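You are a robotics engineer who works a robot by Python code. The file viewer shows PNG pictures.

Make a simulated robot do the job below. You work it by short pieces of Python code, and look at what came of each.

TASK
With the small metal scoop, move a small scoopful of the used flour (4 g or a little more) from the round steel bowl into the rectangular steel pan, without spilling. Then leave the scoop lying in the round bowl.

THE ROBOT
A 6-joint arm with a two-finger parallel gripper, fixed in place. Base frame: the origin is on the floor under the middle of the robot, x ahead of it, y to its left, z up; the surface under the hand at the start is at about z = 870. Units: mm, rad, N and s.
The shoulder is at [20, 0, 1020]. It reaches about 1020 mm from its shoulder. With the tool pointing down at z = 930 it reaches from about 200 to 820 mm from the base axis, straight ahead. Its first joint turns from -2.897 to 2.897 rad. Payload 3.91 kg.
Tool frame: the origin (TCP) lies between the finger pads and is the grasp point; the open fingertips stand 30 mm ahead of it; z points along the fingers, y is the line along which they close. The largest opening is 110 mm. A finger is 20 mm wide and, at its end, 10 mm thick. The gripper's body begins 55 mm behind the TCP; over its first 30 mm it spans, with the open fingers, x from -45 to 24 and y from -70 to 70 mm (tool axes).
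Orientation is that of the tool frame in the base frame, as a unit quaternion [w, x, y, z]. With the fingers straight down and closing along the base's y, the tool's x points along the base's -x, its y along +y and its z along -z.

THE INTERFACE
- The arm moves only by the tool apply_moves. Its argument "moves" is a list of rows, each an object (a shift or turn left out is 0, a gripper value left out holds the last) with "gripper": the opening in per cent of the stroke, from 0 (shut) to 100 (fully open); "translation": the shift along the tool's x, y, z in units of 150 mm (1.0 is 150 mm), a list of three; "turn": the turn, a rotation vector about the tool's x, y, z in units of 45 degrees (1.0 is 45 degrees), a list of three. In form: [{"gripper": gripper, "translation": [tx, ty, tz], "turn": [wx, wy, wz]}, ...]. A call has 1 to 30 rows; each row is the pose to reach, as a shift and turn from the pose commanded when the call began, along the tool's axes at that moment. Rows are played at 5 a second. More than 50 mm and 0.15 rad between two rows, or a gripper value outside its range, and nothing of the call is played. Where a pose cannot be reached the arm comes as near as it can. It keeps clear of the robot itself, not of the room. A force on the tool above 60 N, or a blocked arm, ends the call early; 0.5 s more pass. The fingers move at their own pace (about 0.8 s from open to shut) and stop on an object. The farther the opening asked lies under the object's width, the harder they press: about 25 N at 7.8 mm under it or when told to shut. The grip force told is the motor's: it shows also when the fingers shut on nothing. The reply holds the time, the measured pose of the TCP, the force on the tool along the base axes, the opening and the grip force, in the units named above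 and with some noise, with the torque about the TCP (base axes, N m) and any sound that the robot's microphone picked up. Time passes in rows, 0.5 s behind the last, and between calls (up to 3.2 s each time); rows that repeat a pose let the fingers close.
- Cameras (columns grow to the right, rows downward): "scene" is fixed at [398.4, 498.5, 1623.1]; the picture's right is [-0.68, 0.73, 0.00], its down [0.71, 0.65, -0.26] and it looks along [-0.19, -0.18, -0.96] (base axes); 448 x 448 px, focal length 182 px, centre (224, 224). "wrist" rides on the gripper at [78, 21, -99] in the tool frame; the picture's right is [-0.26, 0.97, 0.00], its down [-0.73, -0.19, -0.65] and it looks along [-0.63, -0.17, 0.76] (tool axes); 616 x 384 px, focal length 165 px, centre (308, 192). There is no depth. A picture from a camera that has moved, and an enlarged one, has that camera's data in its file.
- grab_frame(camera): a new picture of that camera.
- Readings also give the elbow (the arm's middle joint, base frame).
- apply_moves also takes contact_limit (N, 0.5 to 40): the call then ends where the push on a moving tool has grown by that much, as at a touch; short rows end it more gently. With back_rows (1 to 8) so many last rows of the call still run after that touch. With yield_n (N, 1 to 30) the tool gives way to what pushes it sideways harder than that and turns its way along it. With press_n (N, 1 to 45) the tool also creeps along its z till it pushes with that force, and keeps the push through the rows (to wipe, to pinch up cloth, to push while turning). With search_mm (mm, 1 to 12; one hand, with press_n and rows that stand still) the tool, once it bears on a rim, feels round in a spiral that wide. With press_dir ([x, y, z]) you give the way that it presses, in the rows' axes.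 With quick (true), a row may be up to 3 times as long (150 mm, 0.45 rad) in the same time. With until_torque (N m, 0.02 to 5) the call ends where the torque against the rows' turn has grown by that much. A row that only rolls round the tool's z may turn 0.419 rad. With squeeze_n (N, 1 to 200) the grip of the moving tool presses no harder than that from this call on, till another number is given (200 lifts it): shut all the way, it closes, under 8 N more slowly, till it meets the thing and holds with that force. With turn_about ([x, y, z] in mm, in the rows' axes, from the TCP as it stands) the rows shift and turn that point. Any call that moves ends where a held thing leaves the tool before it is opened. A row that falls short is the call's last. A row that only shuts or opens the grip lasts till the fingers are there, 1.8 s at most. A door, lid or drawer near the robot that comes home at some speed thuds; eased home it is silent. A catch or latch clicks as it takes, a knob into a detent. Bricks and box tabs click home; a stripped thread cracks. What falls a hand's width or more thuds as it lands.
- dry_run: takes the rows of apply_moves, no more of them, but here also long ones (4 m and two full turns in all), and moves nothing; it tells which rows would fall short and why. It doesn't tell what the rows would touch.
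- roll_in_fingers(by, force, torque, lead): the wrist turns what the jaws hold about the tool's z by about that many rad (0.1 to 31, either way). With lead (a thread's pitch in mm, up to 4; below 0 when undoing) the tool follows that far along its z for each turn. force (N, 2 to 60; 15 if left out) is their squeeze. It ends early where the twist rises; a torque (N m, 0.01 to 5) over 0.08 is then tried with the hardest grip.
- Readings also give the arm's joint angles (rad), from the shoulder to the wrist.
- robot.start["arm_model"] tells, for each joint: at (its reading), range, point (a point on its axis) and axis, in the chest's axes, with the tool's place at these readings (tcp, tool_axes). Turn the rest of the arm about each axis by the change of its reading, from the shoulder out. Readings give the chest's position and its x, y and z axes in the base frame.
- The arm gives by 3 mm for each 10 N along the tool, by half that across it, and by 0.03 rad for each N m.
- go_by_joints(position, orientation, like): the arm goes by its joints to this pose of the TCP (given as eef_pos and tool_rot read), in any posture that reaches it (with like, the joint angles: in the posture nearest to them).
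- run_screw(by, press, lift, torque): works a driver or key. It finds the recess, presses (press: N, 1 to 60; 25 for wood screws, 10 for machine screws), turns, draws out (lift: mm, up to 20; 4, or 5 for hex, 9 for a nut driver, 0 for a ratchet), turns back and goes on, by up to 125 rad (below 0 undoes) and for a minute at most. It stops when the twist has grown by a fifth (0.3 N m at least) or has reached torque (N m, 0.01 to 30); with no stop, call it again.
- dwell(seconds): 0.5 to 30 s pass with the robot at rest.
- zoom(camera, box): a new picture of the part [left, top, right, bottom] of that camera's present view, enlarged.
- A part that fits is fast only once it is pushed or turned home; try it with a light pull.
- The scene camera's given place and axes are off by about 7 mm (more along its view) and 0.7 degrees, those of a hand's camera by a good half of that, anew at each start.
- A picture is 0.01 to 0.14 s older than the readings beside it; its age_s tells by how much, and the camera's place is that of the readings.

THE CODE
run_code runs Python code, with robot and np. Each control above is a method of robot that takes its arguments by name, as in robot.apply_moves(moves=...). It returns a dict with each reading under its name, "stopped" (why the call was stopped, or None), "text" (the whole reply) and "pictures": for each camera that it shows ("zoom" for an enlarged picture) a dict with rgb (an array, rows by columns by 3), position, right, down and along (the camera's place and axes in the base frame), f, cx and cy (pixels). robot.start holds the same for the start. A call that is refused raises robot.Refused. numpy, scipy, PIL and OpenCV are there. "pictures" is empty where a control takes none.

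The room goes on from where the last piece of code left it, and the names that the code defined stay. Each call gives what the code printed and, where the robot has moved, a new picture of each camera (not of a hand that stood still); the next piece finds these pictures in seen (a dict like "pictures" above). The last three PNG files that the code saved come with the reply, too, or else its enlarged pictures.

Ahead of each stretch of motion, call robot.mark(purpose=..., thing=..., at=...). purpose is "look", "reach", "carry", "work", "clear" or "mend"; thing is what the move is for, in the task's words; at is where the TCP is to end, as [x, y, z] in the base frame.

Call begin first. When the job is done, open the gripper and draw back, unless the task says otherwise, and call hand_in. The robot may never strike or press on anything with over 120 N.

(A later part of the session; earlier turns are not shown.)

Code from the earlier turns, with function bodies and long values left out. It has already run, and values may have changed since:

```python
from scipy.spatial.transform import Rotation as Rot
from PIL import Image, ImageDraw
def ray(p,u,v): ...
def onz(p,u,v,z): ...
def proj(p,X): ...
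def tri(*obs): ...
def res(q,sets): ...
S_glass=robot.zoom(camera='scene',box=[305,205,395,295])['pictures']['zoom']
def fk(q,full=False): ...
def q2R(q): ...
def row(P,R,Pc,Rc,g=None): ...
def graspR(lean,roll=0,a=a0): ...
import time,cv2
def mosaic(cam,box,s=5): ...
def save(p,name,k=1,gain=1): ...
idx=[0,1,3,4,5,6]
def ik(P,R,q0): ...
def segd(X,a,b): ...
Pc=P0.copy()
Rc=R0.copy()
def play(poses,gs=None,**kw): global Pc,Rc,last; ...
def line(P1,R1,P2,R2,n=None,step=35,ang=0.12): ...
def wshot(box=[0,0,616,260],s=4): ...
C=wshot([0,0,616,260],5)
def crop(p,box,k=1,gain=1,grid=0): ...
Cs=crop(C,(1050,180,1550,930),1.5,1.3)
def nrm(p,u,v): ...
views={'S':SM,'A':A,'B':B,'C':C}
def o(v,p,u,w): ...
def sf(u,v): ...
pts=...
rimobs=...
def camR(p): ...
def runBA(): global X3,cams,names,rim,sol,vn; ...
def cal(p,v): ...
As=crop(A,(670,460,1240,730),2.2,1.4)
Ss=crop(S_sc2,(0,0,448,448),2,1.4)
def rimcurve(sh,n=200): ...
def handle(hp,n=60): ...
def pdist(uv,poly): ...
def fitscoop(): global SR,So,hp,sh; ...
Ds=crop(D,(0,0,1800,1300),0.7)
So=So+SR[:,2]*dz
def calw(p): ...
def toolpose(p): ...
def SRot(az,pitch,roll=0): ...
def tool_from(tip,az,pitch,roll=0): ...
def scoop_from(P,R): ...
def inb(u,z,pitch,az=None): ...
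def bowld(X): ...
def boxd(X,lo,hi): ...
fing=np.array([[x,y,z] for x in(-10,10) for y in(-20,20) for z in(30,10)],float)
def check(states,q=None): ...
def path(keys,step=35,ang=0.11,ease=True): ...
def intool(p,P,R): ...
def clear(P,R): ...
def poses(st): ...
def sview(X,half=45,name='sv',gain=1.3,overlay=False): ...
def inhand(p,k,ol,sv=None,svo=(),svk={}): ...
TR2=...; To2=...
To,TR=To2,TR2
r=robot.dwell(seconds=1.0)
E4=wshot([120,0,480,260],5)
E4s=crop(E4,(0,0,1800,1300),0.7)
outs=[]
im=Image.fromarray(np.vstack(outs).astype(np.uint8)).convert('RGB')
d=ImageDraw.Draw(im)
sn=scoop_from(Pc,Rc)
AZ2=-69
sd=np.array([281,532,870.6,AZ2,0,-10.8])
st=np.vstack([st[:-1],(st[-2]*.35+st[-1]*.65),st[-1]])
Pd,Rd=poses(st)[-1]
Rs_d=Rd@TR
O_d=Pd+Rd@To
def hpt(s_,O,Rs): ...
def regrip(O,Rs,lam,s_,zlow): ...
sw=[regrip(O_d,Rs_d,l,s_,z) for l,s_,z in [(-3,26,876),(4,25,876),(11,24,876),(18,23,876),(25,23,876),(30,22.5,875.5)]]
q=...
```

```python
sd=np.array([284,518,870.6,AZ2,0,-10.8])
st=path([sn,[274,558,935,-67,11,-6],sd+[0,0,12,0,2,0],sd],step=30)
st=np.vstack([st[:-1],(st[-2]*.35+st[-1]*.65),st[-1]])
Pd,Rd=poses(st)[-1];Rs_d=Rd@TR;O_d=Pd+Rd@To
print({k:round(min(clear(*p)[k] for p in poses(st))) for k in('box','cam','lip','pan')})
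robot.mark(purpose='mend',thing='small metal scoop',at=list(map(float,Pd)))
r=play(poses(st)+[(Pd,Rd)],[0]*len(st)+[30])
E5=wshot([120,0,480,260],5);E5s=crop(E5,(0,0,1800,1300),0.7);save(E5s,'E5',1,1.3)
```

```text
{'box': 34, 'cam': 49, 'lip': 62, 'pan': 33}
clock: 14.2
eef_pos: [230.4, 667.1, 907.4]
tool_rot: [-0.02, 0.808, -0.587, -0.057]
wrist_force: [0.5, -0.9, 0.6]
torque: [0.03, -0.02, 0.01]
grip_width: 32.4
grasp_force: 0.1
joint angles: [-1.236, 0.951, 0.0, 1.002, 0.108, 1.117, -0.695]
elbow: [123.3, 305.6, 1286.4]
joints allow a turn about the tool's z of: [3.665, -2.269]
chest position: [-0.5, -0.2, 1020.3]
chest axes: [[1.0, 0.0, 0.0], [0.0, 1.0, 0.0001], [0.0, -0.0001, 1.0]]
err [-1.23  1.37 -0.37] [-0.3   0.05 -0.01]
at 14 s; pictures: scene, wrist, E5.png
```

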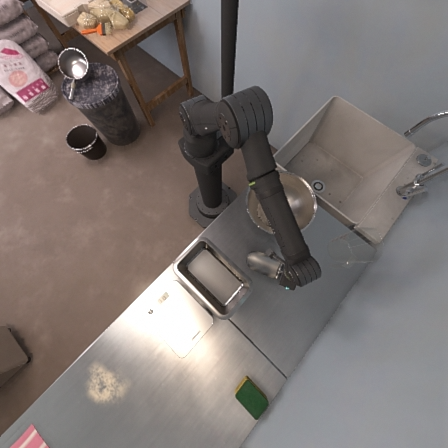

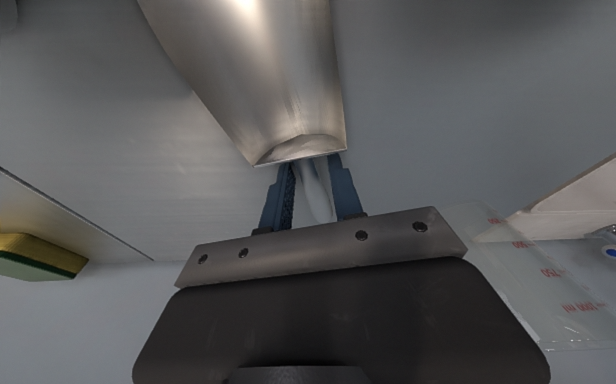

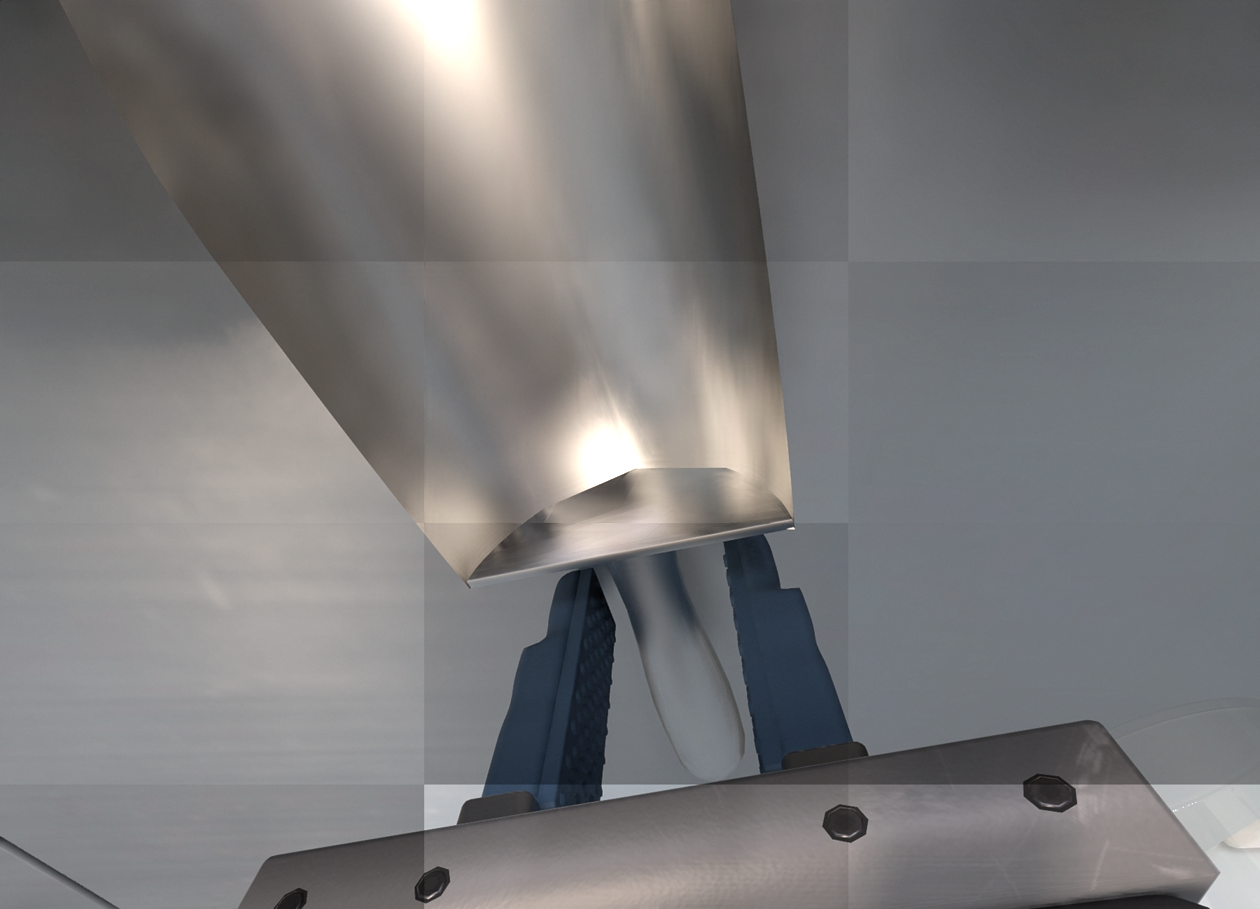

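```python
O_,R_=inhand(E5s,{'c1':(794,524),'c2':(469,584),'heel':(636,468)},[(60,0),(149,165),(250,308),(420,523),(731,0),(752,150),(775,340)])
Pt,Rt=toolpose(E5);O_d=Pt+Rt@O_;Rs_d=Rt@R_
print(O_d,Rot.from_matrix(Rs_d).as_euler('ZYX',degrees=True),Pt-Pc)
sw=[regrip(O_d,Rs_d,l,s_,z) for l,s_,z in [(-2,26,876),(5,25,876),(12,24.5,876),(19,24,876),(26,23.5,876),(30,23,875.5)]]
robot.mark(purpose='mend',thing='small metal scoop',at=list(map(float,sw[-1][0])))
r=play(sw)
E6=wshot([120,0,480,260],5);E6s=crop(E6,(0,0,1800,1300),0.7);save(E6s,'E6',1,1.3)
V2=sview(O_d+Rs_d@[20,0,0],38,'V2')
```

```text
rms 0.32 shift [-1.15 -0.82  0.22] rot [-0.13  0.13  0.  ]
[242.35 645.9  902.16] [-69.01   0.06 -11.04] [-0.89  2.49  0.23]
clock: 16.0
eef_pos: [227.9, 674.8, 906.8]
tool_rot: [0.148, 0.79, -0.557, 0.212]
wrist_force: [0.0, -0.1, -0.6]
torque: [-0.03, 0.03, -0.01]
grip_width: 32.4
grasp_force: 0.1
joint angles: [-1.351, 1.306, 0.0, 0.377, -0.288, 1.897, -0.593]
elbow: [106.2, 387.9, 1158.3]
joints allow a turn about the tool's z of: [3.491, -2.269]
chest position: [-0.5, -0.1, 1020.3]
chest axes: [[1.0, 0.0, 0.0], [0.0, 1.0, -0.0001], [0.0, 0.0001, 1.0]]
err [-0.8  -0.65  0.32] [ 0.09 -0.11 -0.07]
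at 16 s; pictures: scene, wrist, E6.png, V2.png
```

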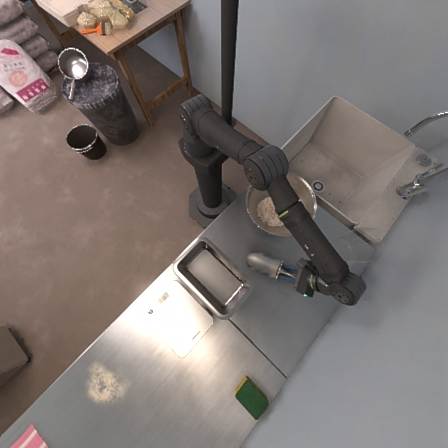

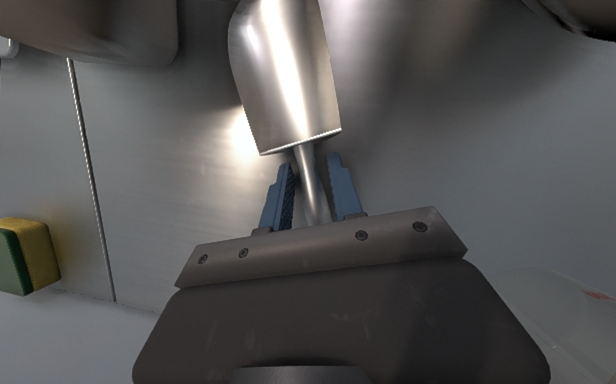

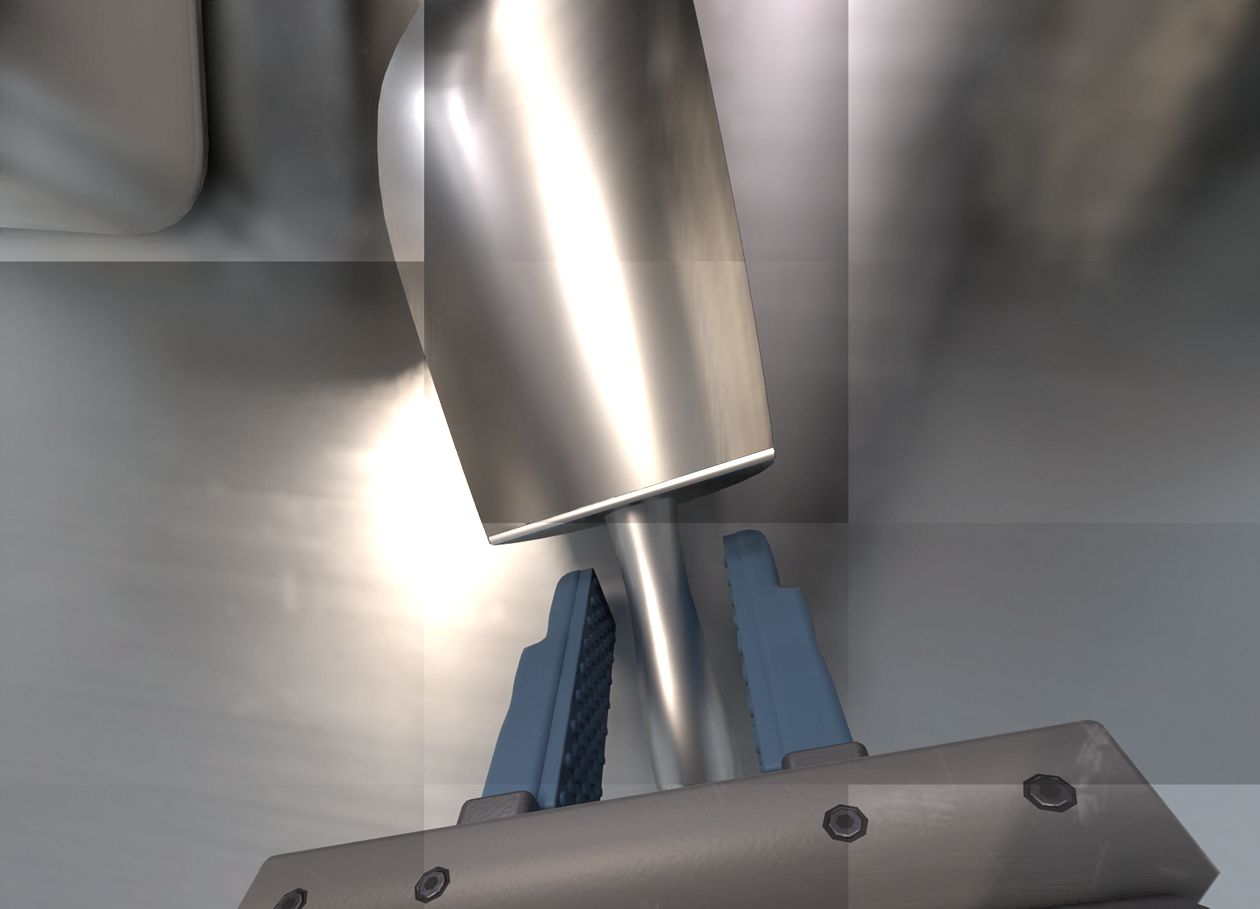

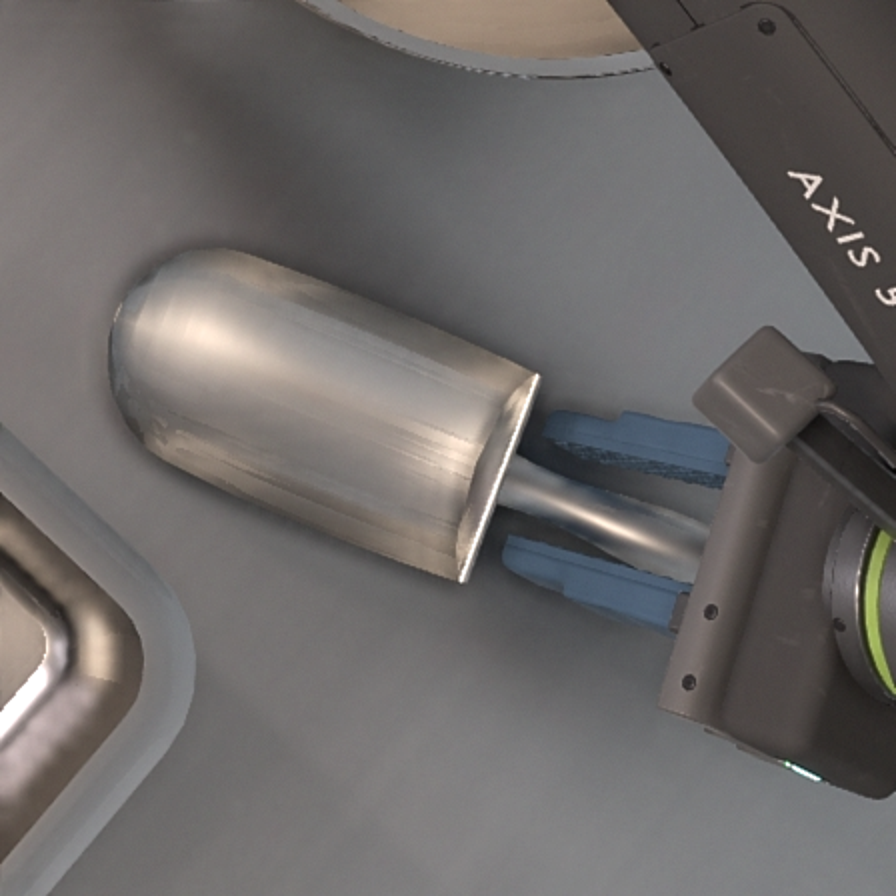

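```python
Pt,Rt=toolpose(E6);To=Rt.T@(O_d-Pt);TR=Rt.T@Rs_d
To,TR=inhand(E6s,{'c1':(774,453),'c2':(490,542)},[(420,8),(390,65),(378,150),(395,262),(450,428),(693,0),(720,130),(745,265),(762,380)])
O_d=Pt+Rt@To;Rs_d=Rt@TR;print(O_d,Rot.from_matrix(Rs_d).as_euler('ZYX',degrees=True),Pt-Pc)
cw=calw(E6s)
print('gap',[(Rs_d.T@(onz(cw,*uv,885)-O_d)).round(1) for uv in [(578,530),(592,569),(712,490),(725,535)]])
Pg2,Rg2=regrip(O_d,Rs_d,30,17.3,872.5);print(Pg2,Pg2-Pc)
r=play([((Pg2+Pc)/2,Rg2),(Pg2,Rg2),(Pg2,Rg2)],[30,30,0])
E7=wshot([120,0,480,260],5);E7s=crop(E7,(0,0,1800,1300),0.7);save(E7s,'E7',1,1.3)
```

```text
rms 0.43 shift [ 2.18 -0.19  0.83] rot [-0.77 -0.59 -0.14]
[243.38 643.94 902.86] [-69.04  -0.55 -11.81] [-1.03  0.32  0.95]
gap [array([ -1.9,  18.1, -14.4]), array([-12.3,  17.2, -14.5]), array([ -1.2, -16.6, -21.7]), array([-12.6, -17.3, -21.7])]
[232.13 666.37 903.48] [ 3.43 -9.08 -3.  ]
clock: 17.5
eef_pos: [231.7, 664.9, 903.9]
tool_rot: [0.148, 0.79, -0.556, 0.212]
wrist_force: [-0.2, 0.0, 0.1]
torque: [-0.01, -0.04, -0.01]
grip_width: 16.8
grasp_force: 25.7
joint angles: [-1.342, 1.267, 0.0, 0.463, -0.286, 1.85, -0.588]
elbow: [108.9, 380.2, 1173.3]
joints allow a turn about the tool's z of: [3.491, -2.269]
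chest position: [-0.5, -0.2, 1020.3]
chest axes: [[1.0, 0.0, 0.0], [0.0, 1.0, 0.0], [0.0, 0.0, 1.0]]
err [-0.43 -1.47  0.42] [ 0.07 -0.09  0.13]
at 18 s; pictures: scene, wrist, E7.png
```

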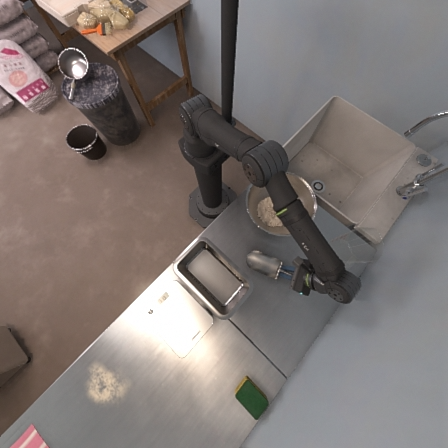

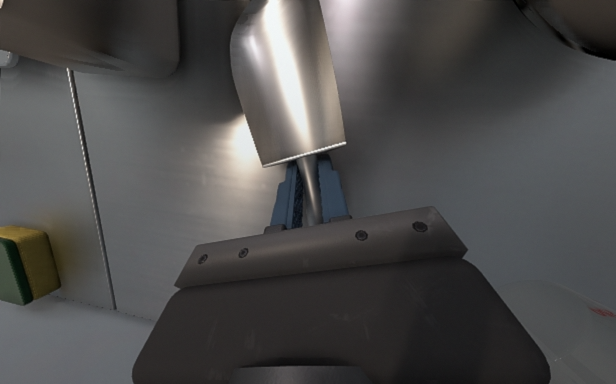

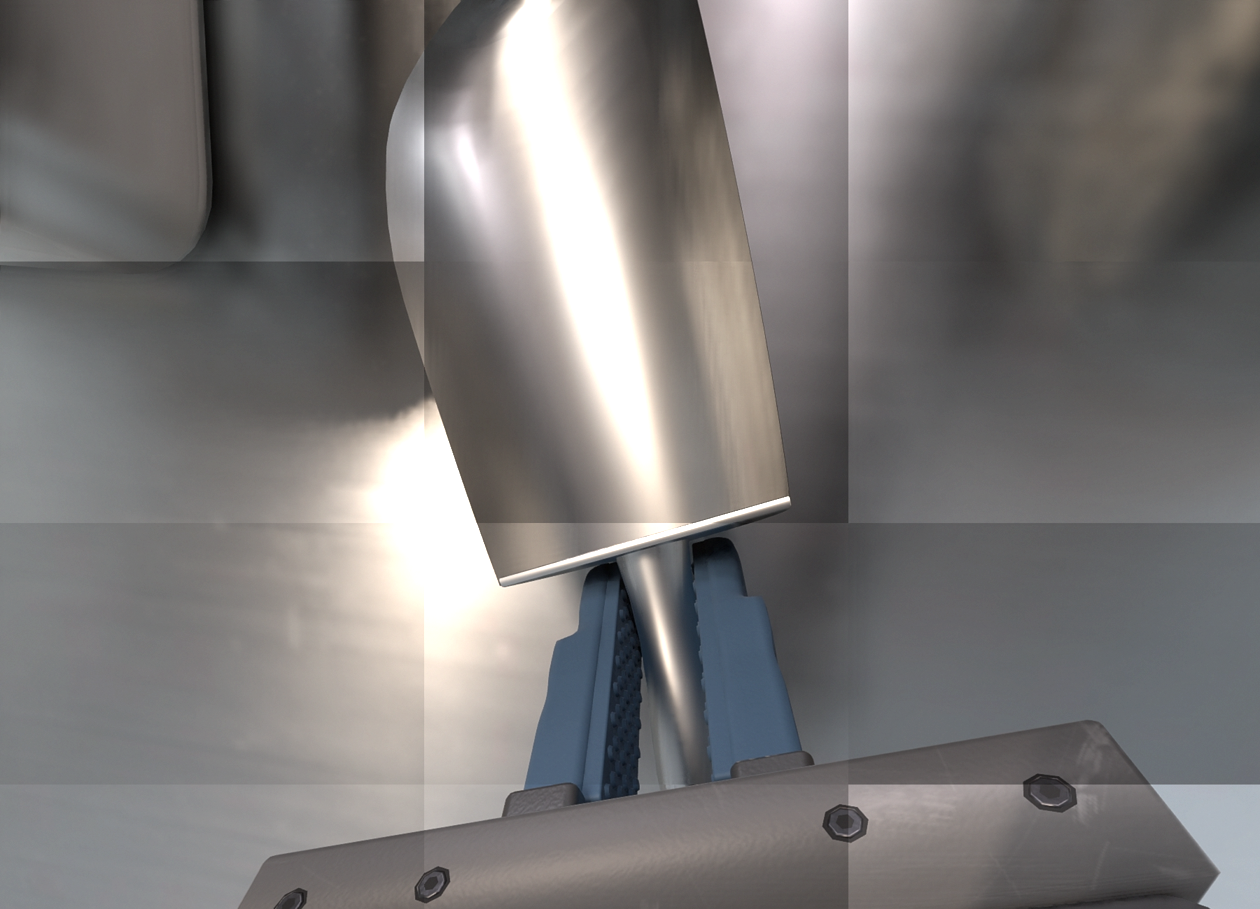

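```python
Pt,Rt=toolpose(E7);To=Rt.T@(O_d-Pt);TR=Rt.T@Rs_d
k7={'c1':(790,501),'c2':(500,583)};ol7=[(455,8),(420,62),(391,115),(386,180),(402,295),(450,443),(698,0),(730,150),(752,265),(772,380)]
To,TR=inhand(E7s,k7,ol7)
print(scoop_from(Pt,Rt),Pt+Rt@To,scoop_from(Pc,Rc))
print('handle in tool',[hpt(s_,To,TR) for s_ in(3,15,27)])
s0=scoop_from(Pc,Rc)
K2=[s0,s0+[-2,-18,45,2,1,2],[262,470,990,-61,4,-4],[200,460,1030,-57,8,0],[115,478,1020,-55,22,0],inb(-12,105,38),inb(-20,50,48)]
st2=path(K2,step=38);qb=check(st2)
_=check([inb(-20,4,51),inb(0,4,46),inb(25,4,39),inb(45,5,34),inb(60,10,30),inb(72,17,26),inb(86,35,19),inb(98,70,10),inb(100,120,0),inb(100,150,-6),[440,450,1020,-55,-6,0],[440,450,990,-55,10,0],[435,460,940,-55,45,0],[435,460,930,-55,60,0]],qb)
```

```text
rms 0.65 shift [1.88 1.64 0.55] rot [-2.14 -0.15 -0.  ]
[282.55 516.74 873.79 -69.01  -0.69 -13.95] [242.85 641.77 903.32] [283.27 518.71 874.6  -68.95  -0.85 -14.03]
handle in tool [array([12.39,  0.53, 23.27]), array([ 2.55,  0.5 , 16.26]), array([-7.28,  0.46,  9.25])]
[283 515 885 -69  -1 -14] q [-1.34  1.24  0.49 -0.29  1.85 -0.59] d 12 0.01 box 53 wrist 141 cam 81 fing 112 hand 118 heel 75 lip 73 pan 34
[282 507 905 -68   0 -13] q [-1.35  1.17  0.57 -0.3   1.82 -0.59] d 24 0.02 box 41 wrist 141 cam 86 fing 97 hand 103 heel 64 lip 62 pan 35
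[280 495 934 -66   1 -11] q [-1.36  1.06  0.69 -0.32  1.77 -0.59] d 35 0.05 box 42 wrist 145 cam 99 fing 75 hand 83 heel 46 lip 45 pan 39
[274 483 959 -64   2  -8] q [-1.38  0.95  0.82 -0.35  1.7  -0.58] d 35 0.07 box 47 wrist 151 cam 118 fing 49 hand 57 heel 27 lip 26 pan 46
[265 472 983 -62   4  -5] q [-1.41  0.85  0.93 -0.37  1.65 -0.56] d 35 0.07 box 56 wrist 164 cam 142 fing 29 hand 39 heel 18 lip 29 pan 62
[ 249  466 1005  -60    5   -2] q [-1.45  0.77  1.   -0.39  1.62 -0.54] d 35 0.06 box 75 wrist 183 cam 168 fing 26 hand 38 heel 22 lip 36 pan 88
[ 226  462 1022  -58    6   -1] q [-1.49  0.71  1.05 -0.39  1.61 -0.51] d 35 0.04 box 94 wrist 202 cam 193 fing 42 hand 51 heel 35 lip 38 pan 118
[ 196  460 1030  -57    8    0] q [-1.54  0.66  1.08 -0.38  1.59 -0.47] d 35 0.04 box 109 wrist 216 cam 212 fing 58 hand 65 heel 50 lip 36 pan 149
[ 161  466 1028  -56   13    0] q [-1.58  0.62  1.11 -0.33  1.54 -0.44] d 35 0.08 box 125 wrist 231 cam 220 fing 68 hand 76 heel 62 lip 43 pan 178
[ 130  475 1023  -55   19    0] q [-1.61  0.57  1.15 -0.27  1.48 -0.41] d 31 0.10 box 143 wrist 245 cam 219 fing 76 hand 84 heel 74 lip 60 pan 206
[ 103  480 1016  -55   25    0] q [-1.63  0.53  1.19 -0.22  1.4  -0.38] d 23 0.10 box 155 wrist 254 cam 214 fing 82 hand 87 heel 76 lip 74 pan 229
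[  78  484 1001  -55   31    0] q [-1.65  0.48  1.27 -0.17  1.29 -0.35] d 20 0.10 box 152 wrist 253 cam 200 fing 81 hand 82 heel 68 lip 83 pan 249
[ 62 487 981 -55  36   0] q [-1.65  0.43  1.36 -0.13  1.15 -0.34] d 14 0.10 box 140 wrist 243 cam 182 fing 71 hand 71 heel 55 lip 83 pan 260
[ 57 491 955 -55  42   0] q [-1.62  0.39  1.46 -0.07  1.   -0.36] d 17 0.10 box 121 wrist 227 cam 159 fing 56 hand 56 heel 42 lip 69 pan 261
[ 56 493 932 -55  46   0] q [-1.6   0.37  1.54 -0.02  0.88 -0.4 ] d 18 0.07 box 102 wrist 209 cam 137 fing 41 hand 42 heel 33 lip 58 pan 261
[ 55 495 920 -55  48   0] q [-1.59  0.37  1.58  0.01  0.82 -0.42] d 10 0.03 box 92 wrist 200 cam 127 fing 34 hand 36 heel 26 lip 48 pan 261
[ 55 495 874 -55  51   0] q [-1.57  0.39  1.68  0.06  0.66 -0.47] d 272 0.94 box 51 wrist 160 cam 86 fing 5 hand 17 heel 19 lip 2 pan 260
[ 67 478 874 -55  46   0] q [-1.58  0.41  1.66 -0.02  0.73 -0.42] d 11 0.09 box 49 wrist 157 cam 87 fing 15 hand 18 heel 29 lip 2 pan 250
[ 81 458 874 -55  39   0] q [-1.6   0.44  1.63 -0.11  0.83 -0.36] d 15 0.12 box 44 wrist 148 cam 87 fing 26 hand 13 heel 39 lip 2 pan 238
[ 93 441 875 -55  34   0] q [-1.61  0.46  1.61 -0.17  0.9  -0.33] d 13 0.09 box 37 wrist 141 cam 86 fing 35 hand 10 heel 41 lip 3 pan 228
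[101 429 880 -55  30   0] q [-1.61  0.48  1.6  -0.2   0.96 -0.32] d 8 0.07 box 34 wrist 137 cam 88 fing 42 hand 10 heel 42 lip 2 pan 220
[108 419 887 -55  26   0] q [-1.62  0.5   1.58 -0.24  1.03 -0.3 ] d 5 0.07 box 28 wrist 133 cam 91 fing 48 hand 9 heel 44 lip 1 pan 214
[116 408 905 -55  19   0] q [-1.65  0.53  1.52 -0.29  1.16 -0.28] d 4 0.12 box 23 wrist 129 cam 100 fing 54 hand 9 heel 54 lip 5 pan 208
[123 398 940 -55  10   0] q [-1.67  0.58  1.44 -0.35  1.34 -0.28] d 13 0.16 box 26 wrist 132 cam 119 fing 62 hand 10 heel 72 lip 15 pan 203
[124 396 990 -55   0   0] q [-1.7   0.64  1.32 -0.41  1.57 -0.31] d 24 0.17 box 40 wrist 143 cam 145 fing 61 hand 16 heel 80 lip 23 pan 206
[ 124  396 1020  -55   -6    0] q [-1.72  0.68  1.25 -0.45  1.69 -0.33] d 14 0.10 box 46 wrist 149 cam 158 fing 64 hand 22 heel 83 lip 35 pan 212
[ 440  450 1020  -55   -6    0] q [-1.24  0.88  0.9  -0.62  1.57 -0.8 ] d 320 0.00 box 93 wrist 175 cam 188 fing 153 hand 153 heel 150 lip 151 pan 32
[440 450 990 -55  10   0] q [-1.16  0.77  1.   -0.4   1.4  -0.84] d 17 0.28 box 112 wrist 208 cam 203 fing 158 hand 161 heel 154 lip 157 pan 18
[435 460 940 -55  45   0] q [-0.91  0.58  1.23  0.21  1.07 -1.18] d 55 0.61 box 169 wrist 266 cam 236 fing 178 hand 193 heel 174 lip 181 pan 0
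[435 460 930 -55  60   0] q [-0.77  0.54  1.31  0.55  1.05 -1.44] d 38 0.26 box 196 wrist 293 cam 258 fing 195 hand 209 heel 191 lip 199 pan 0
at 18 s; pictures: none, as the robot has not moved
```

```python
Kend=inb(-20,50,48)
robot.mark(purpose='carry',thing='small metal scoop',at=list(map(float,tool_from(Kend[:3],*Kend[3:])[0])))
st=path([s0,s0+[0,-18,45,2,1,2],[278,474,990,-61,2,-4],[255,463,1030,-57,2,0]],step=38)
print({k:round(min(clear(*p)[k] for p in poses(st))) for k in('box','heel','lip','pan','fing')})
r=play(poses(st))
E8=wshot([120,0,480,260],5);E8s=crop(E8,(0,0,1800,1300),0.7);save(E8s,'E8',1,1.3)
V3=sview(Pc+Rc@(To+TR@[50,0,-10]),42,'V3',overlay=True)
```

```text
{'box': 42, 'heel': 27, 'lip': 35, 'pan': 33, 'fing': 35}
clock: 19.5
eef_pos: [170.1, 592.5, 1068.4]
tool_rot: [0.008, 0.827, -0.499, 0.256]
wrist_force: [-0.2, 0.3, -0.1]
torque: [0.04, 0.04, 0.01]
grip_width: 16.7
grasp_force: 24.6
joint angles: [-1.471, 0.744, 0.0, 1.012, -0.457, 1.635, -0.555]
elbow: [47.6, 262.8, 1345.0]
joints allow a turn about the tool's z of: [3.491, -2.443]
chest position: [-0.5, -0.2, 1020.3]
chest axes: [[1.0, 0.0, 0.0], [0.0, 1.0, 0.0], [0.0, 0.0, 1.0]]
err [1.28 1.22 1.42] [0.29 0.06 0.14]
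at 20 s; pictures: scene, wrist, E8.png, V3.png
```

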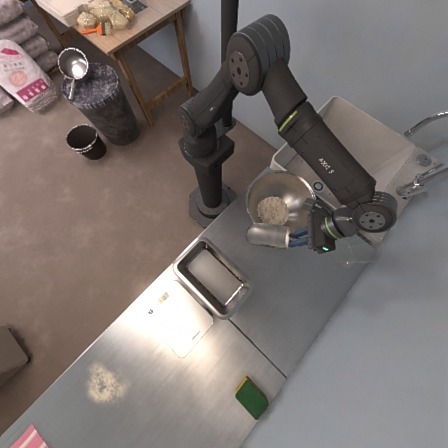

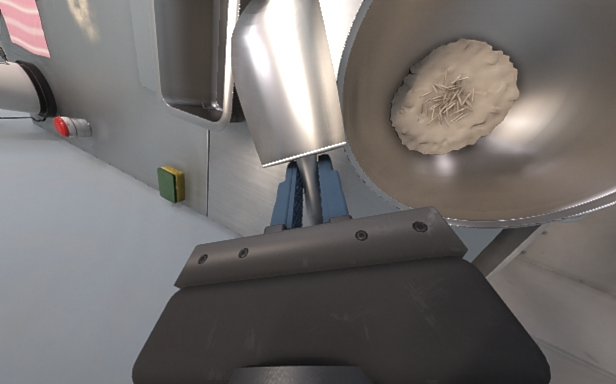

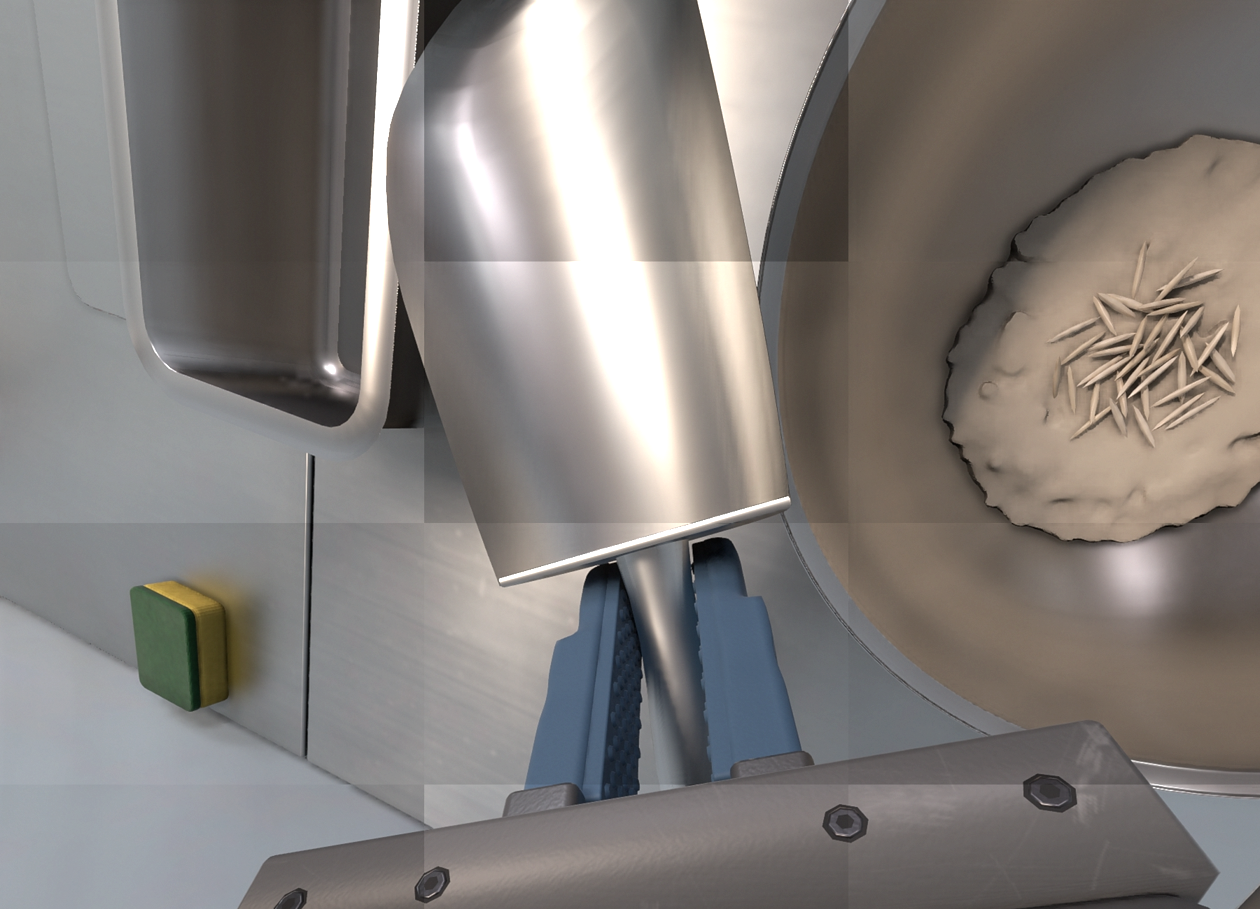

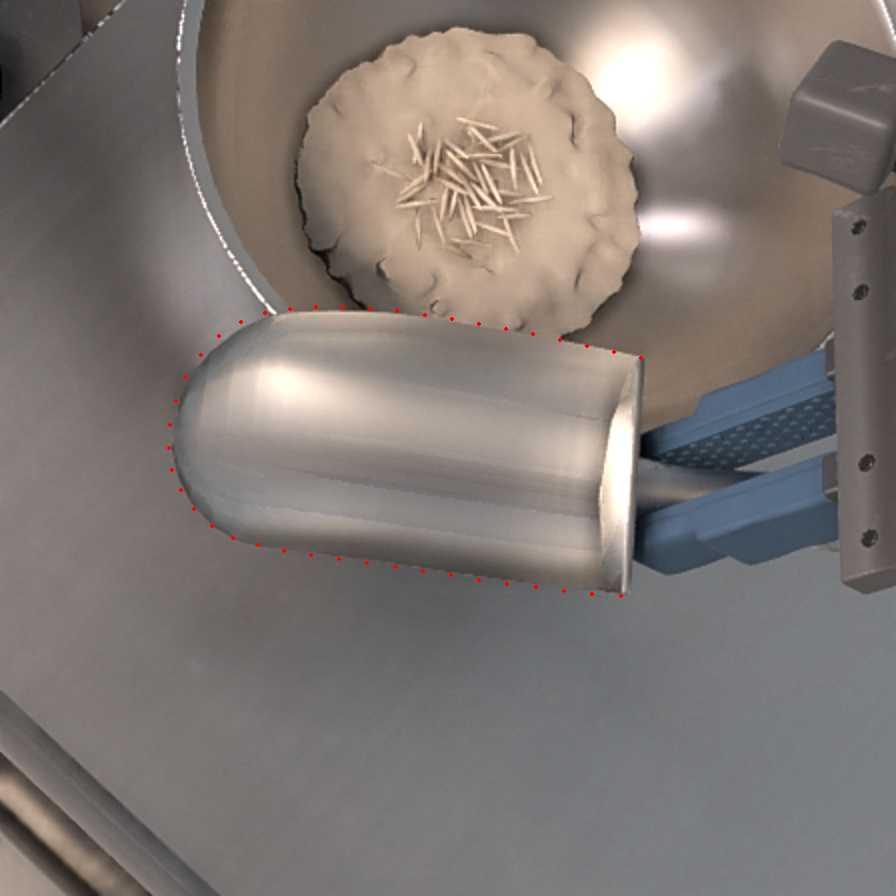

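```python
views['E8']=E8
for n,uv in dict(f1=(1146,242),f2=(1094,293),f3=(1049,342),f4=(988,389),f5=(1222,271),f6=(1238,304),f7=(1154,447),f8=(1070,438),e9=(1015,250),e10=(987,502),seamw=(304,756)).items(): pts[n].append(o('E8',E8s,*uv))
rimobs+=[o('E8',E8s,*uv) for uv in [(849,0),(803,105),(768,220),(790,538),(850,632),(920,698),(980,731),(1170,788),(1255,796)]]
runBA();BC=rim[:2].copy()
Pt,Rt=toolpose(E7);s7=scoop_from(Pt,Rt);Ow=Pt+Rt@To
Rw=SRot(s7[3],0,-13);TR=Rt.T@Rw;To=Rt.T@(Ow+[0,0,-0.8]-Pt);print(scoop_from(Pt,Rt))
s0=scoop_from(Pc,Rc)
st=path([s0,[190,464,1032,-56,8,0],[115,478,1018,-55,22,0],inb(-10,100,38),inb(-18,32,49)],step=38)
print({k:round(min(clear(*p)[k] for p in poses(st))) for k in('box','heel','lip','pan','fing','hand')})
r=play(poses(st))
E9=wshot([120,0,480,260],5);E9s=crop(E9,(0,0,1800,1300),0.7);save(E9s,'E9',1,1.3)
V4=sview(np.r_[BC,900],42,'V4',overlay=True)
```

```text
rms 0.7933199275216626 scene [-2.07 -0.07 -7.15] [ 0.01 -0.02 -0.35] mount [-2.01 -1.4  -1.58] [-0.2  -0.08  0.04]
rim [ 67.55 478.03 994.11 128.92]
[[ 0.35  0.89  0.64 -0.04  0.07  0.07]
 [-0.17 -0.5  -0.63  0.07 -0.02  0.01]
 [ 0.48 -0.19 -0.24  0.03 -0.03  0.02]
 [-0.03 -0.39 -0.2   0.    0.01 -0.02]
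 [-0.6   0.28  0.57 -0.06 -0.   -0.06]]
f1 [ 85.58 441.99 885.35] [0.79 0.72 1.59] [0.4, 1.5, 0.6, 0.9]
f2 [ 93.64 460.58 886.35] [0.78 0.72 1.63] [0.2, 2.1, 0.5, 2.0]
f3 [101.58 479.43 888.4 ] [0.74 0.71 1.64] [0.9, 0.5, 1.9, 1.4]
f4 [114.67 500.06 886.81] [0.7  0.72 1.68] [0.3, 0.3, 0.5, 0.4]
f5 [ 58.81 446.31 887.08] [0.83 0.74 1.58] [0.9, 0.5, 0.2, 0.5]
f6 [ 47.97 454.22 885.44] [0.91 0.76 1.68] [0.7, 0.3, 0.2]
f7 [ 49.01 505.08 890.02] [0.91 0.77 1.83] [0.8, 0.5, 0.5]
f8 [ 76.68 509.52 887.35] [0.77 0.76 1.75] [0.6, 1.7, 1.3, 1.7]
e9 [127.85 450.23 879.59] [0.77 0.73 1.75] [2.0, 5.8, 1.9, 2.6]
e10 [ 94.79 541.47 886.38] [0.72 0.8  1.8 ] [0.9, 0.5, 1.0, 0.7]
c1 [325.63 765.49 909.35] [0.66 1.2  1.37] [0.6, 0.2, 0.9, 0.4]
c2 [393.71 776.64 896.16] [1.   1.75 1.99] [0.2, 0.5, 0.6, 0.1]
seamw [500.54 895.21 869.69] [1.42 1.95 1.64] [1.7, 0.0, 0.4, 0.2, 1.5]
seamf [504.1  319.62 866.27] [1.98 1.04 2.81] [0.2, 2.2, 0.7]
T [675.89 394.73 888.01] [2.59 1.23 2.61] [0.9, 0.5, 0.3]
d1 [590.83 383.02 889.11] [2.2  1.11 2.58] [0.8, 0.2]
d2 [590.43 406.25 890.49] [2.13 1.11 2.54] [0.1, 3.4, 1.1]
d3 [649.06 405.49 892.  ] [2.41 1.19 2.56] [0.4, 2.7, 0.6]
d4 [650.69 382.9  886.58] [2.47 1.19 2.58] [0.1, 0.5, 0.2]
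heel [354.15 769.12 871.98] [0.72 1.94 2.75] [1.0, 0.1, 0.3]
[282.9  517.26 871.28 -69.01   0.   -13.  ]
{'box': 78, 'heel': 19, 'lip': 30, 'pan': 108, 'fing': 20, 'hand': 28}
clock: 22.1
eef_pos: [10.2, 554.3, 1041.4]
tool_rot: [-0.149, 0.831, -0.525, -0.11]
wrist_force: [0.7, -0.1, -0.7]
torque: [0.04, 0.03, 0.02]
grip_width: 16.7
grasp_force: 25.0
joint angles: [-1.581, 0.379, 0.0, 1.611, 0.033, 0.78, -0.452]
elbow: [20.5, 127.5, 1419.6]
joints allow a turn about the tool's z of: [3.491, -2.443]
chest position: [-0.5, -0.2, 1020.3]
chest axes: [[1.0, 0.0, 0.0], [0.0, 1.0, -0.0001], [0.0, 0.0001, 1.0]]
err [-0.24 -0.87  0.82] [ 0.03 -0.14 -0.04]
at 22 s; pictures: scene, wrist, E9.png, V4.png
```

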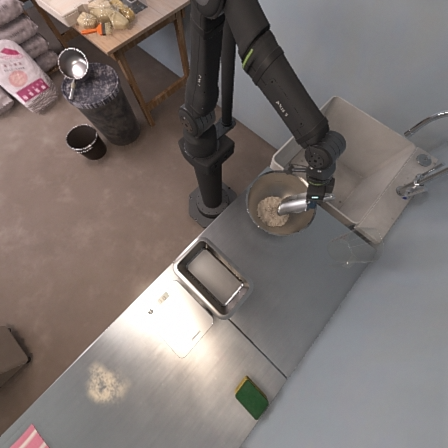

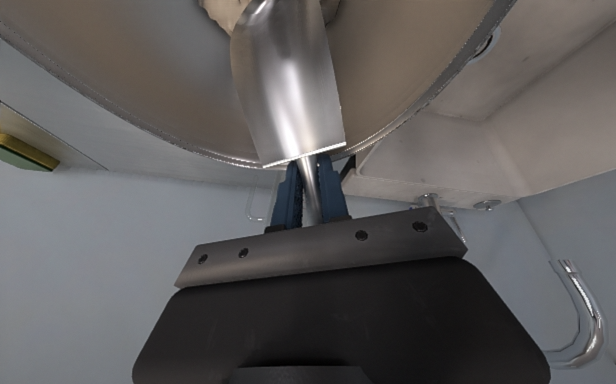

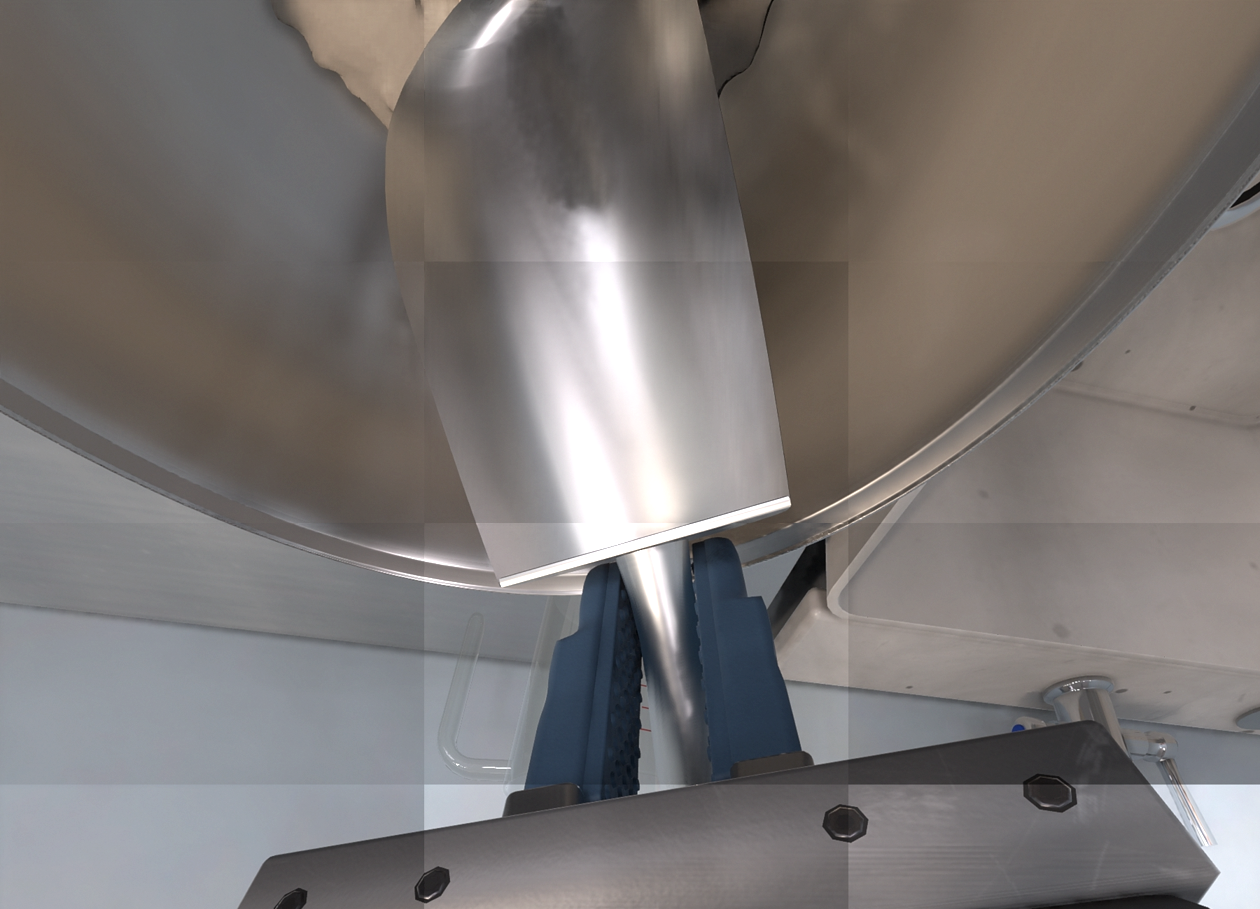

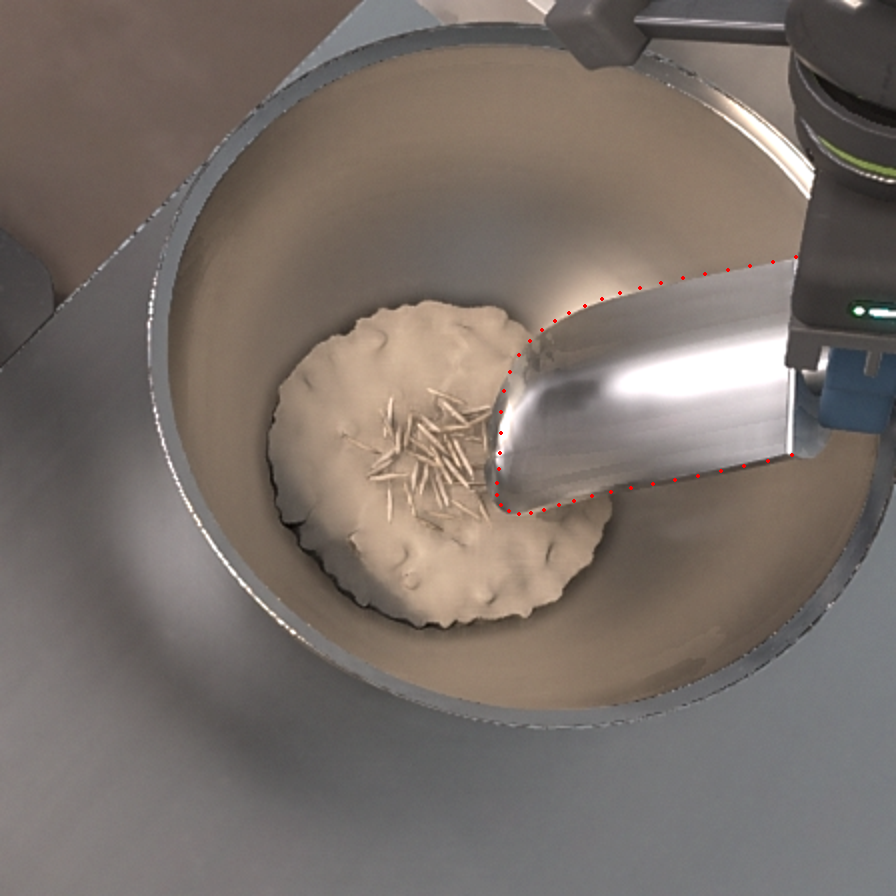

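```python
s0=scoop_from(Pc,Rc)
K=[s0,inb(-14,16,48.5),inb(-6,6,47),inb(8,5,43),inb(22,5,39),inb(36,5,35.5)]
st=path(K,step=8,ang=0.04)
_=check(st)
robot.mark(purpose='work',thing='used flour',at=list(map(float,poses(st)[-1][0])))
r=play(poses(st),contact_limit=5)
print(scoop_from(Pc,Rc))
E10=wshot([120,0,480,260],5);E10s=crop(E10,(0,0,1800,1300),0.7);save(E10s,'E10',1,1.3)
V5=sview(np.r_[BC,900],42,'V5',overlay=True)
```

```text
[ 57 493 900 -55  49   0] q [-1.58  0.38  1.61  0.04  0.78 -0.46] d 2 0.00 box 75 wrist 184 cam 111 fing 18 hand 27 heel 18 lip 28 pan 259
[ 58 492 895 -55  49   0] q [-1.58  0.39  1.62  0.04  0.77 -0.46] d 5 0.00 box 71 wrist 180 cam 107 fing 13 hand 25 heel 19 lip 23 pan 258
[ 59 490 888 -55  49   0] q [-1.58  0.39  1.63  0.03  0.75 -0.46] d 7 0.00 box 65 wrist 173 cam 102 fing 8 hand 23 heel 20 lip 16 pan 257
[ 61 488 882 -55  48   0] q [-1.58  0.4   1.64  0.03  0.74 -0.46] d 7 0.01 box 58 wrist 167 cam 96 fing 8 hand 21 heel 22 lip 10 pan 255
[ 63 484 876 -55  47   0] q [-1.58  0.41  1.64  0.02  0.74 -0.45] d 7 0.02 box 53 wrist 162 cam 92 fing 11 hand 18 heel 25 lip 4 pan 253
[ 68 478 875 -55  45   0] q [-1.58  0.42  1.64 -0.01  0.77 -0.43] d 5 0.03 box 51 wrist 159 cam 91 fing 14 hand 17 heel 28 lip 3 pan 249
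[ 72 472 875 -55  43   0] q [-1.59  0.43  1.63 -0.04  0.8  -0.41] d 4 0.04 box 50 wrist 156 cam 91 fing 17 hand 15 heel 31 lip 3 pan 246
[ 76 466 875 -55  41   0] q [-1.59  0.44  1.62 -0.07  0.83 -0.4 ] d 4 0.04 box 48 wrist 154 cam 91 fing 20 hand 14 heel 34 lip 3 pan 242
[ 80 460 875 -55  39   0] q [-1.6   0.45  1.61 -0.09  0.86 -0.38] d 4 0.04 box 47 wrist 151 cam 91 fing 23 hand 12 heel 36 lip 3 pan 239
[ 84 455 875 -55  37   0] q [-1.6   0.46  1.6  -0.12  0.88 -0.37] d 5 0.03 box 44 wrist 147 cam 91 fing 27 hand 11 heel 40 lip 3 pan 235
[ 87 451 875 -55  36   0] q [-1.6   0.46  1.6  -0.13  0.9  -0.36] d 3 0.02 box 42 wrist 145 cam 90 fing 29 hand 10 heel 42 lip 3 pan 233
[ 88 449 875 -55  36   0] q [-1.6   0.47  1.6  -0.14  0.9  -0.36] d 2 0.01 box 41 wrist 144 cam 90 fing 30 hand 10 heel 42 lip 3 pan 232
clock: 25.3
eef_pos: [25.4, 536.0, 991.9]
tool_rot: [-0.101, 0.847, -0.522, -0.004]
wrist_force: [-0.3, 1.6, 0.0]
torque: [0.07, 0.03, 0.0]
grip_width: 16.7
grasp_force: 25.4
joint angles: [-1.599, 0.466, 0.0, 1.597, -0.131, 0.909, -0.365]
elbow: [14.3, 161.2, 1411.4]
joints allow a turn about the tool's z of: [3.316, -2.618]
chest position: [-0.5, -0.2, 1020.3]
chest axes: [[1.0, 0.0, 0.0], [0.0, 1.0, 0.0], [0.0, 0.0, 1.0]]
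err [1.3  0.33 0.35] [-0.11  0.12 -0.  ]
[ 88.2  448.54 875.   -55.    35.5    0.  ]
at 33 s; pictures: scene, wrist, E10.png, V5.png
```

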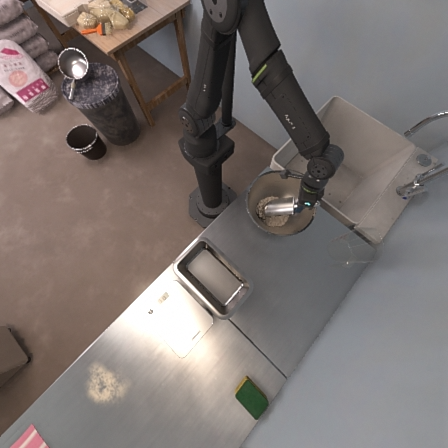

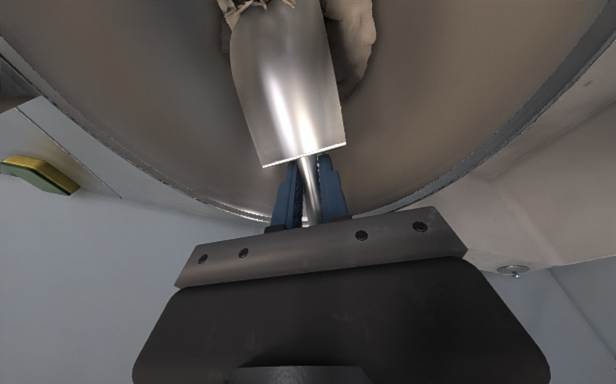

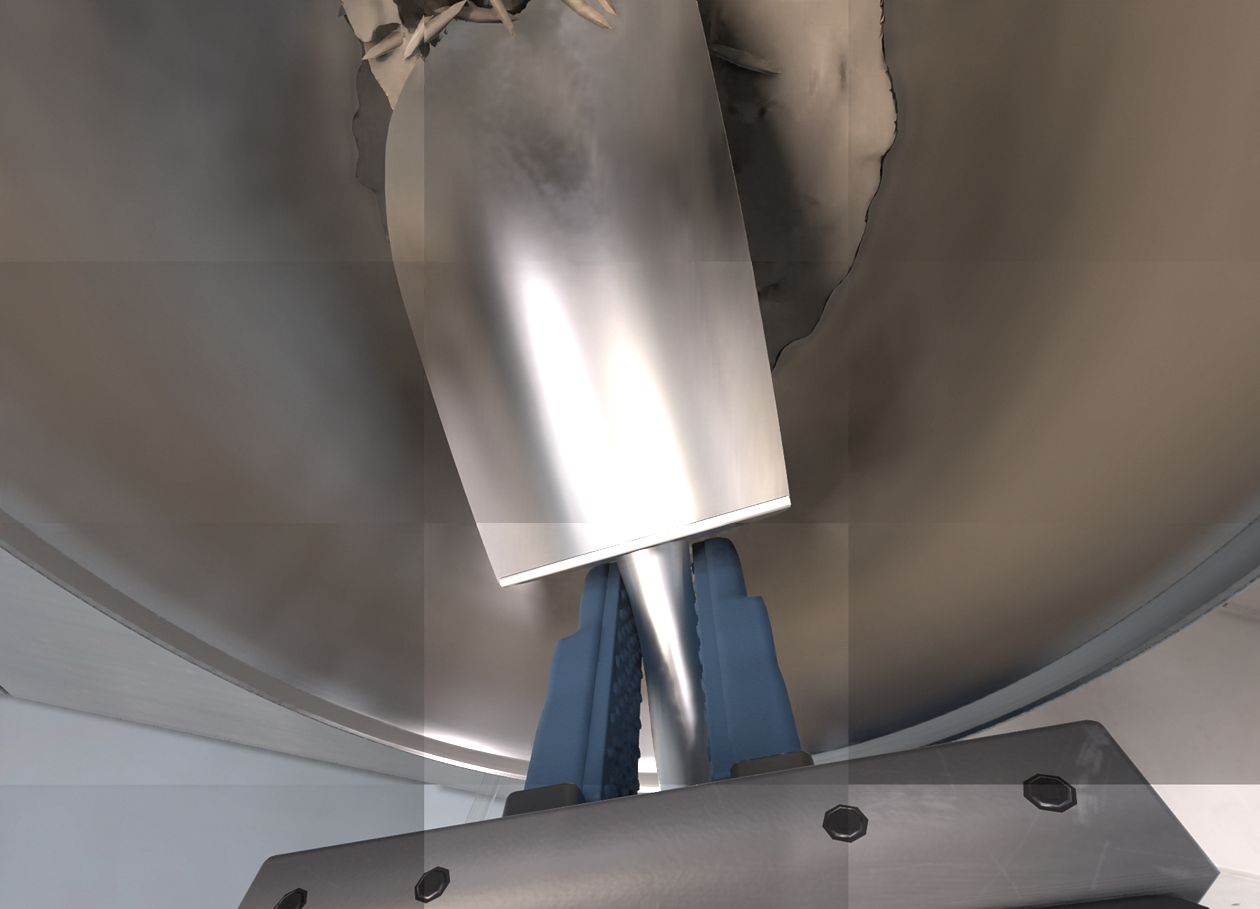

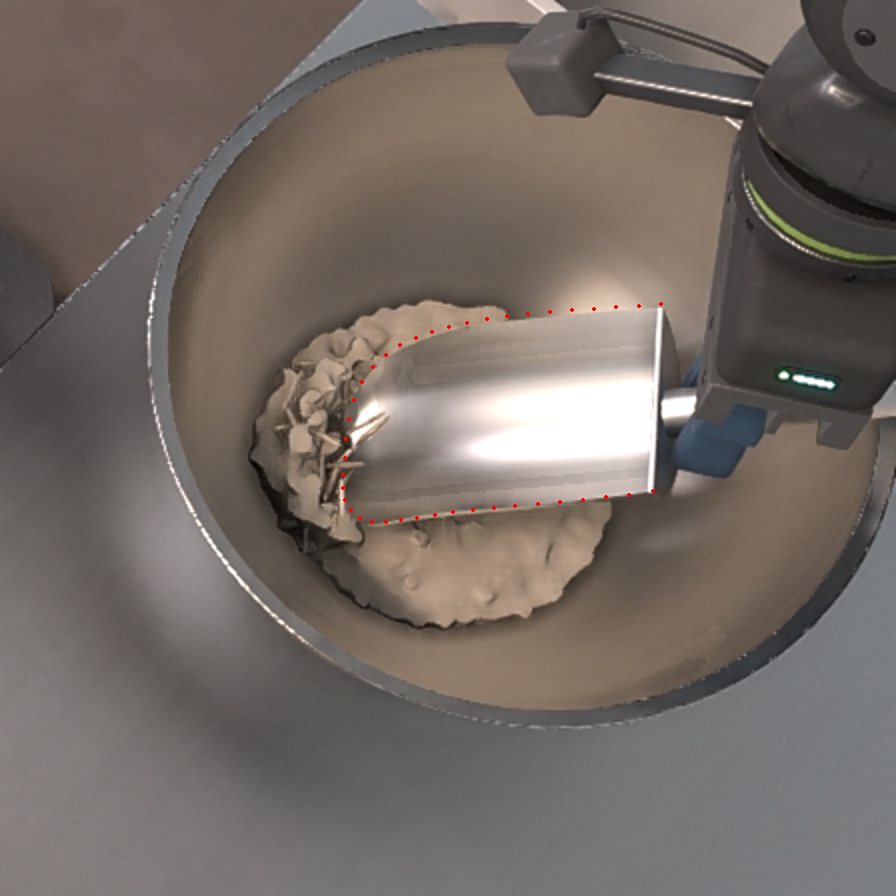

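```python
V5b=sview(np.array([92,443,885.]),16,'V5b')
z=robot.zoom(camera='wrist',box=[205,0,335,81])['pictures']['zoom'];save(z,'wz',2,1.3)
print(scoop_from(*toolpose(z)))
```

```text
[ 88.3  448.36 875.19 -55.24  35.49  -0.3 ]
at 38 s; pictures: V5b.png, wz.png
```

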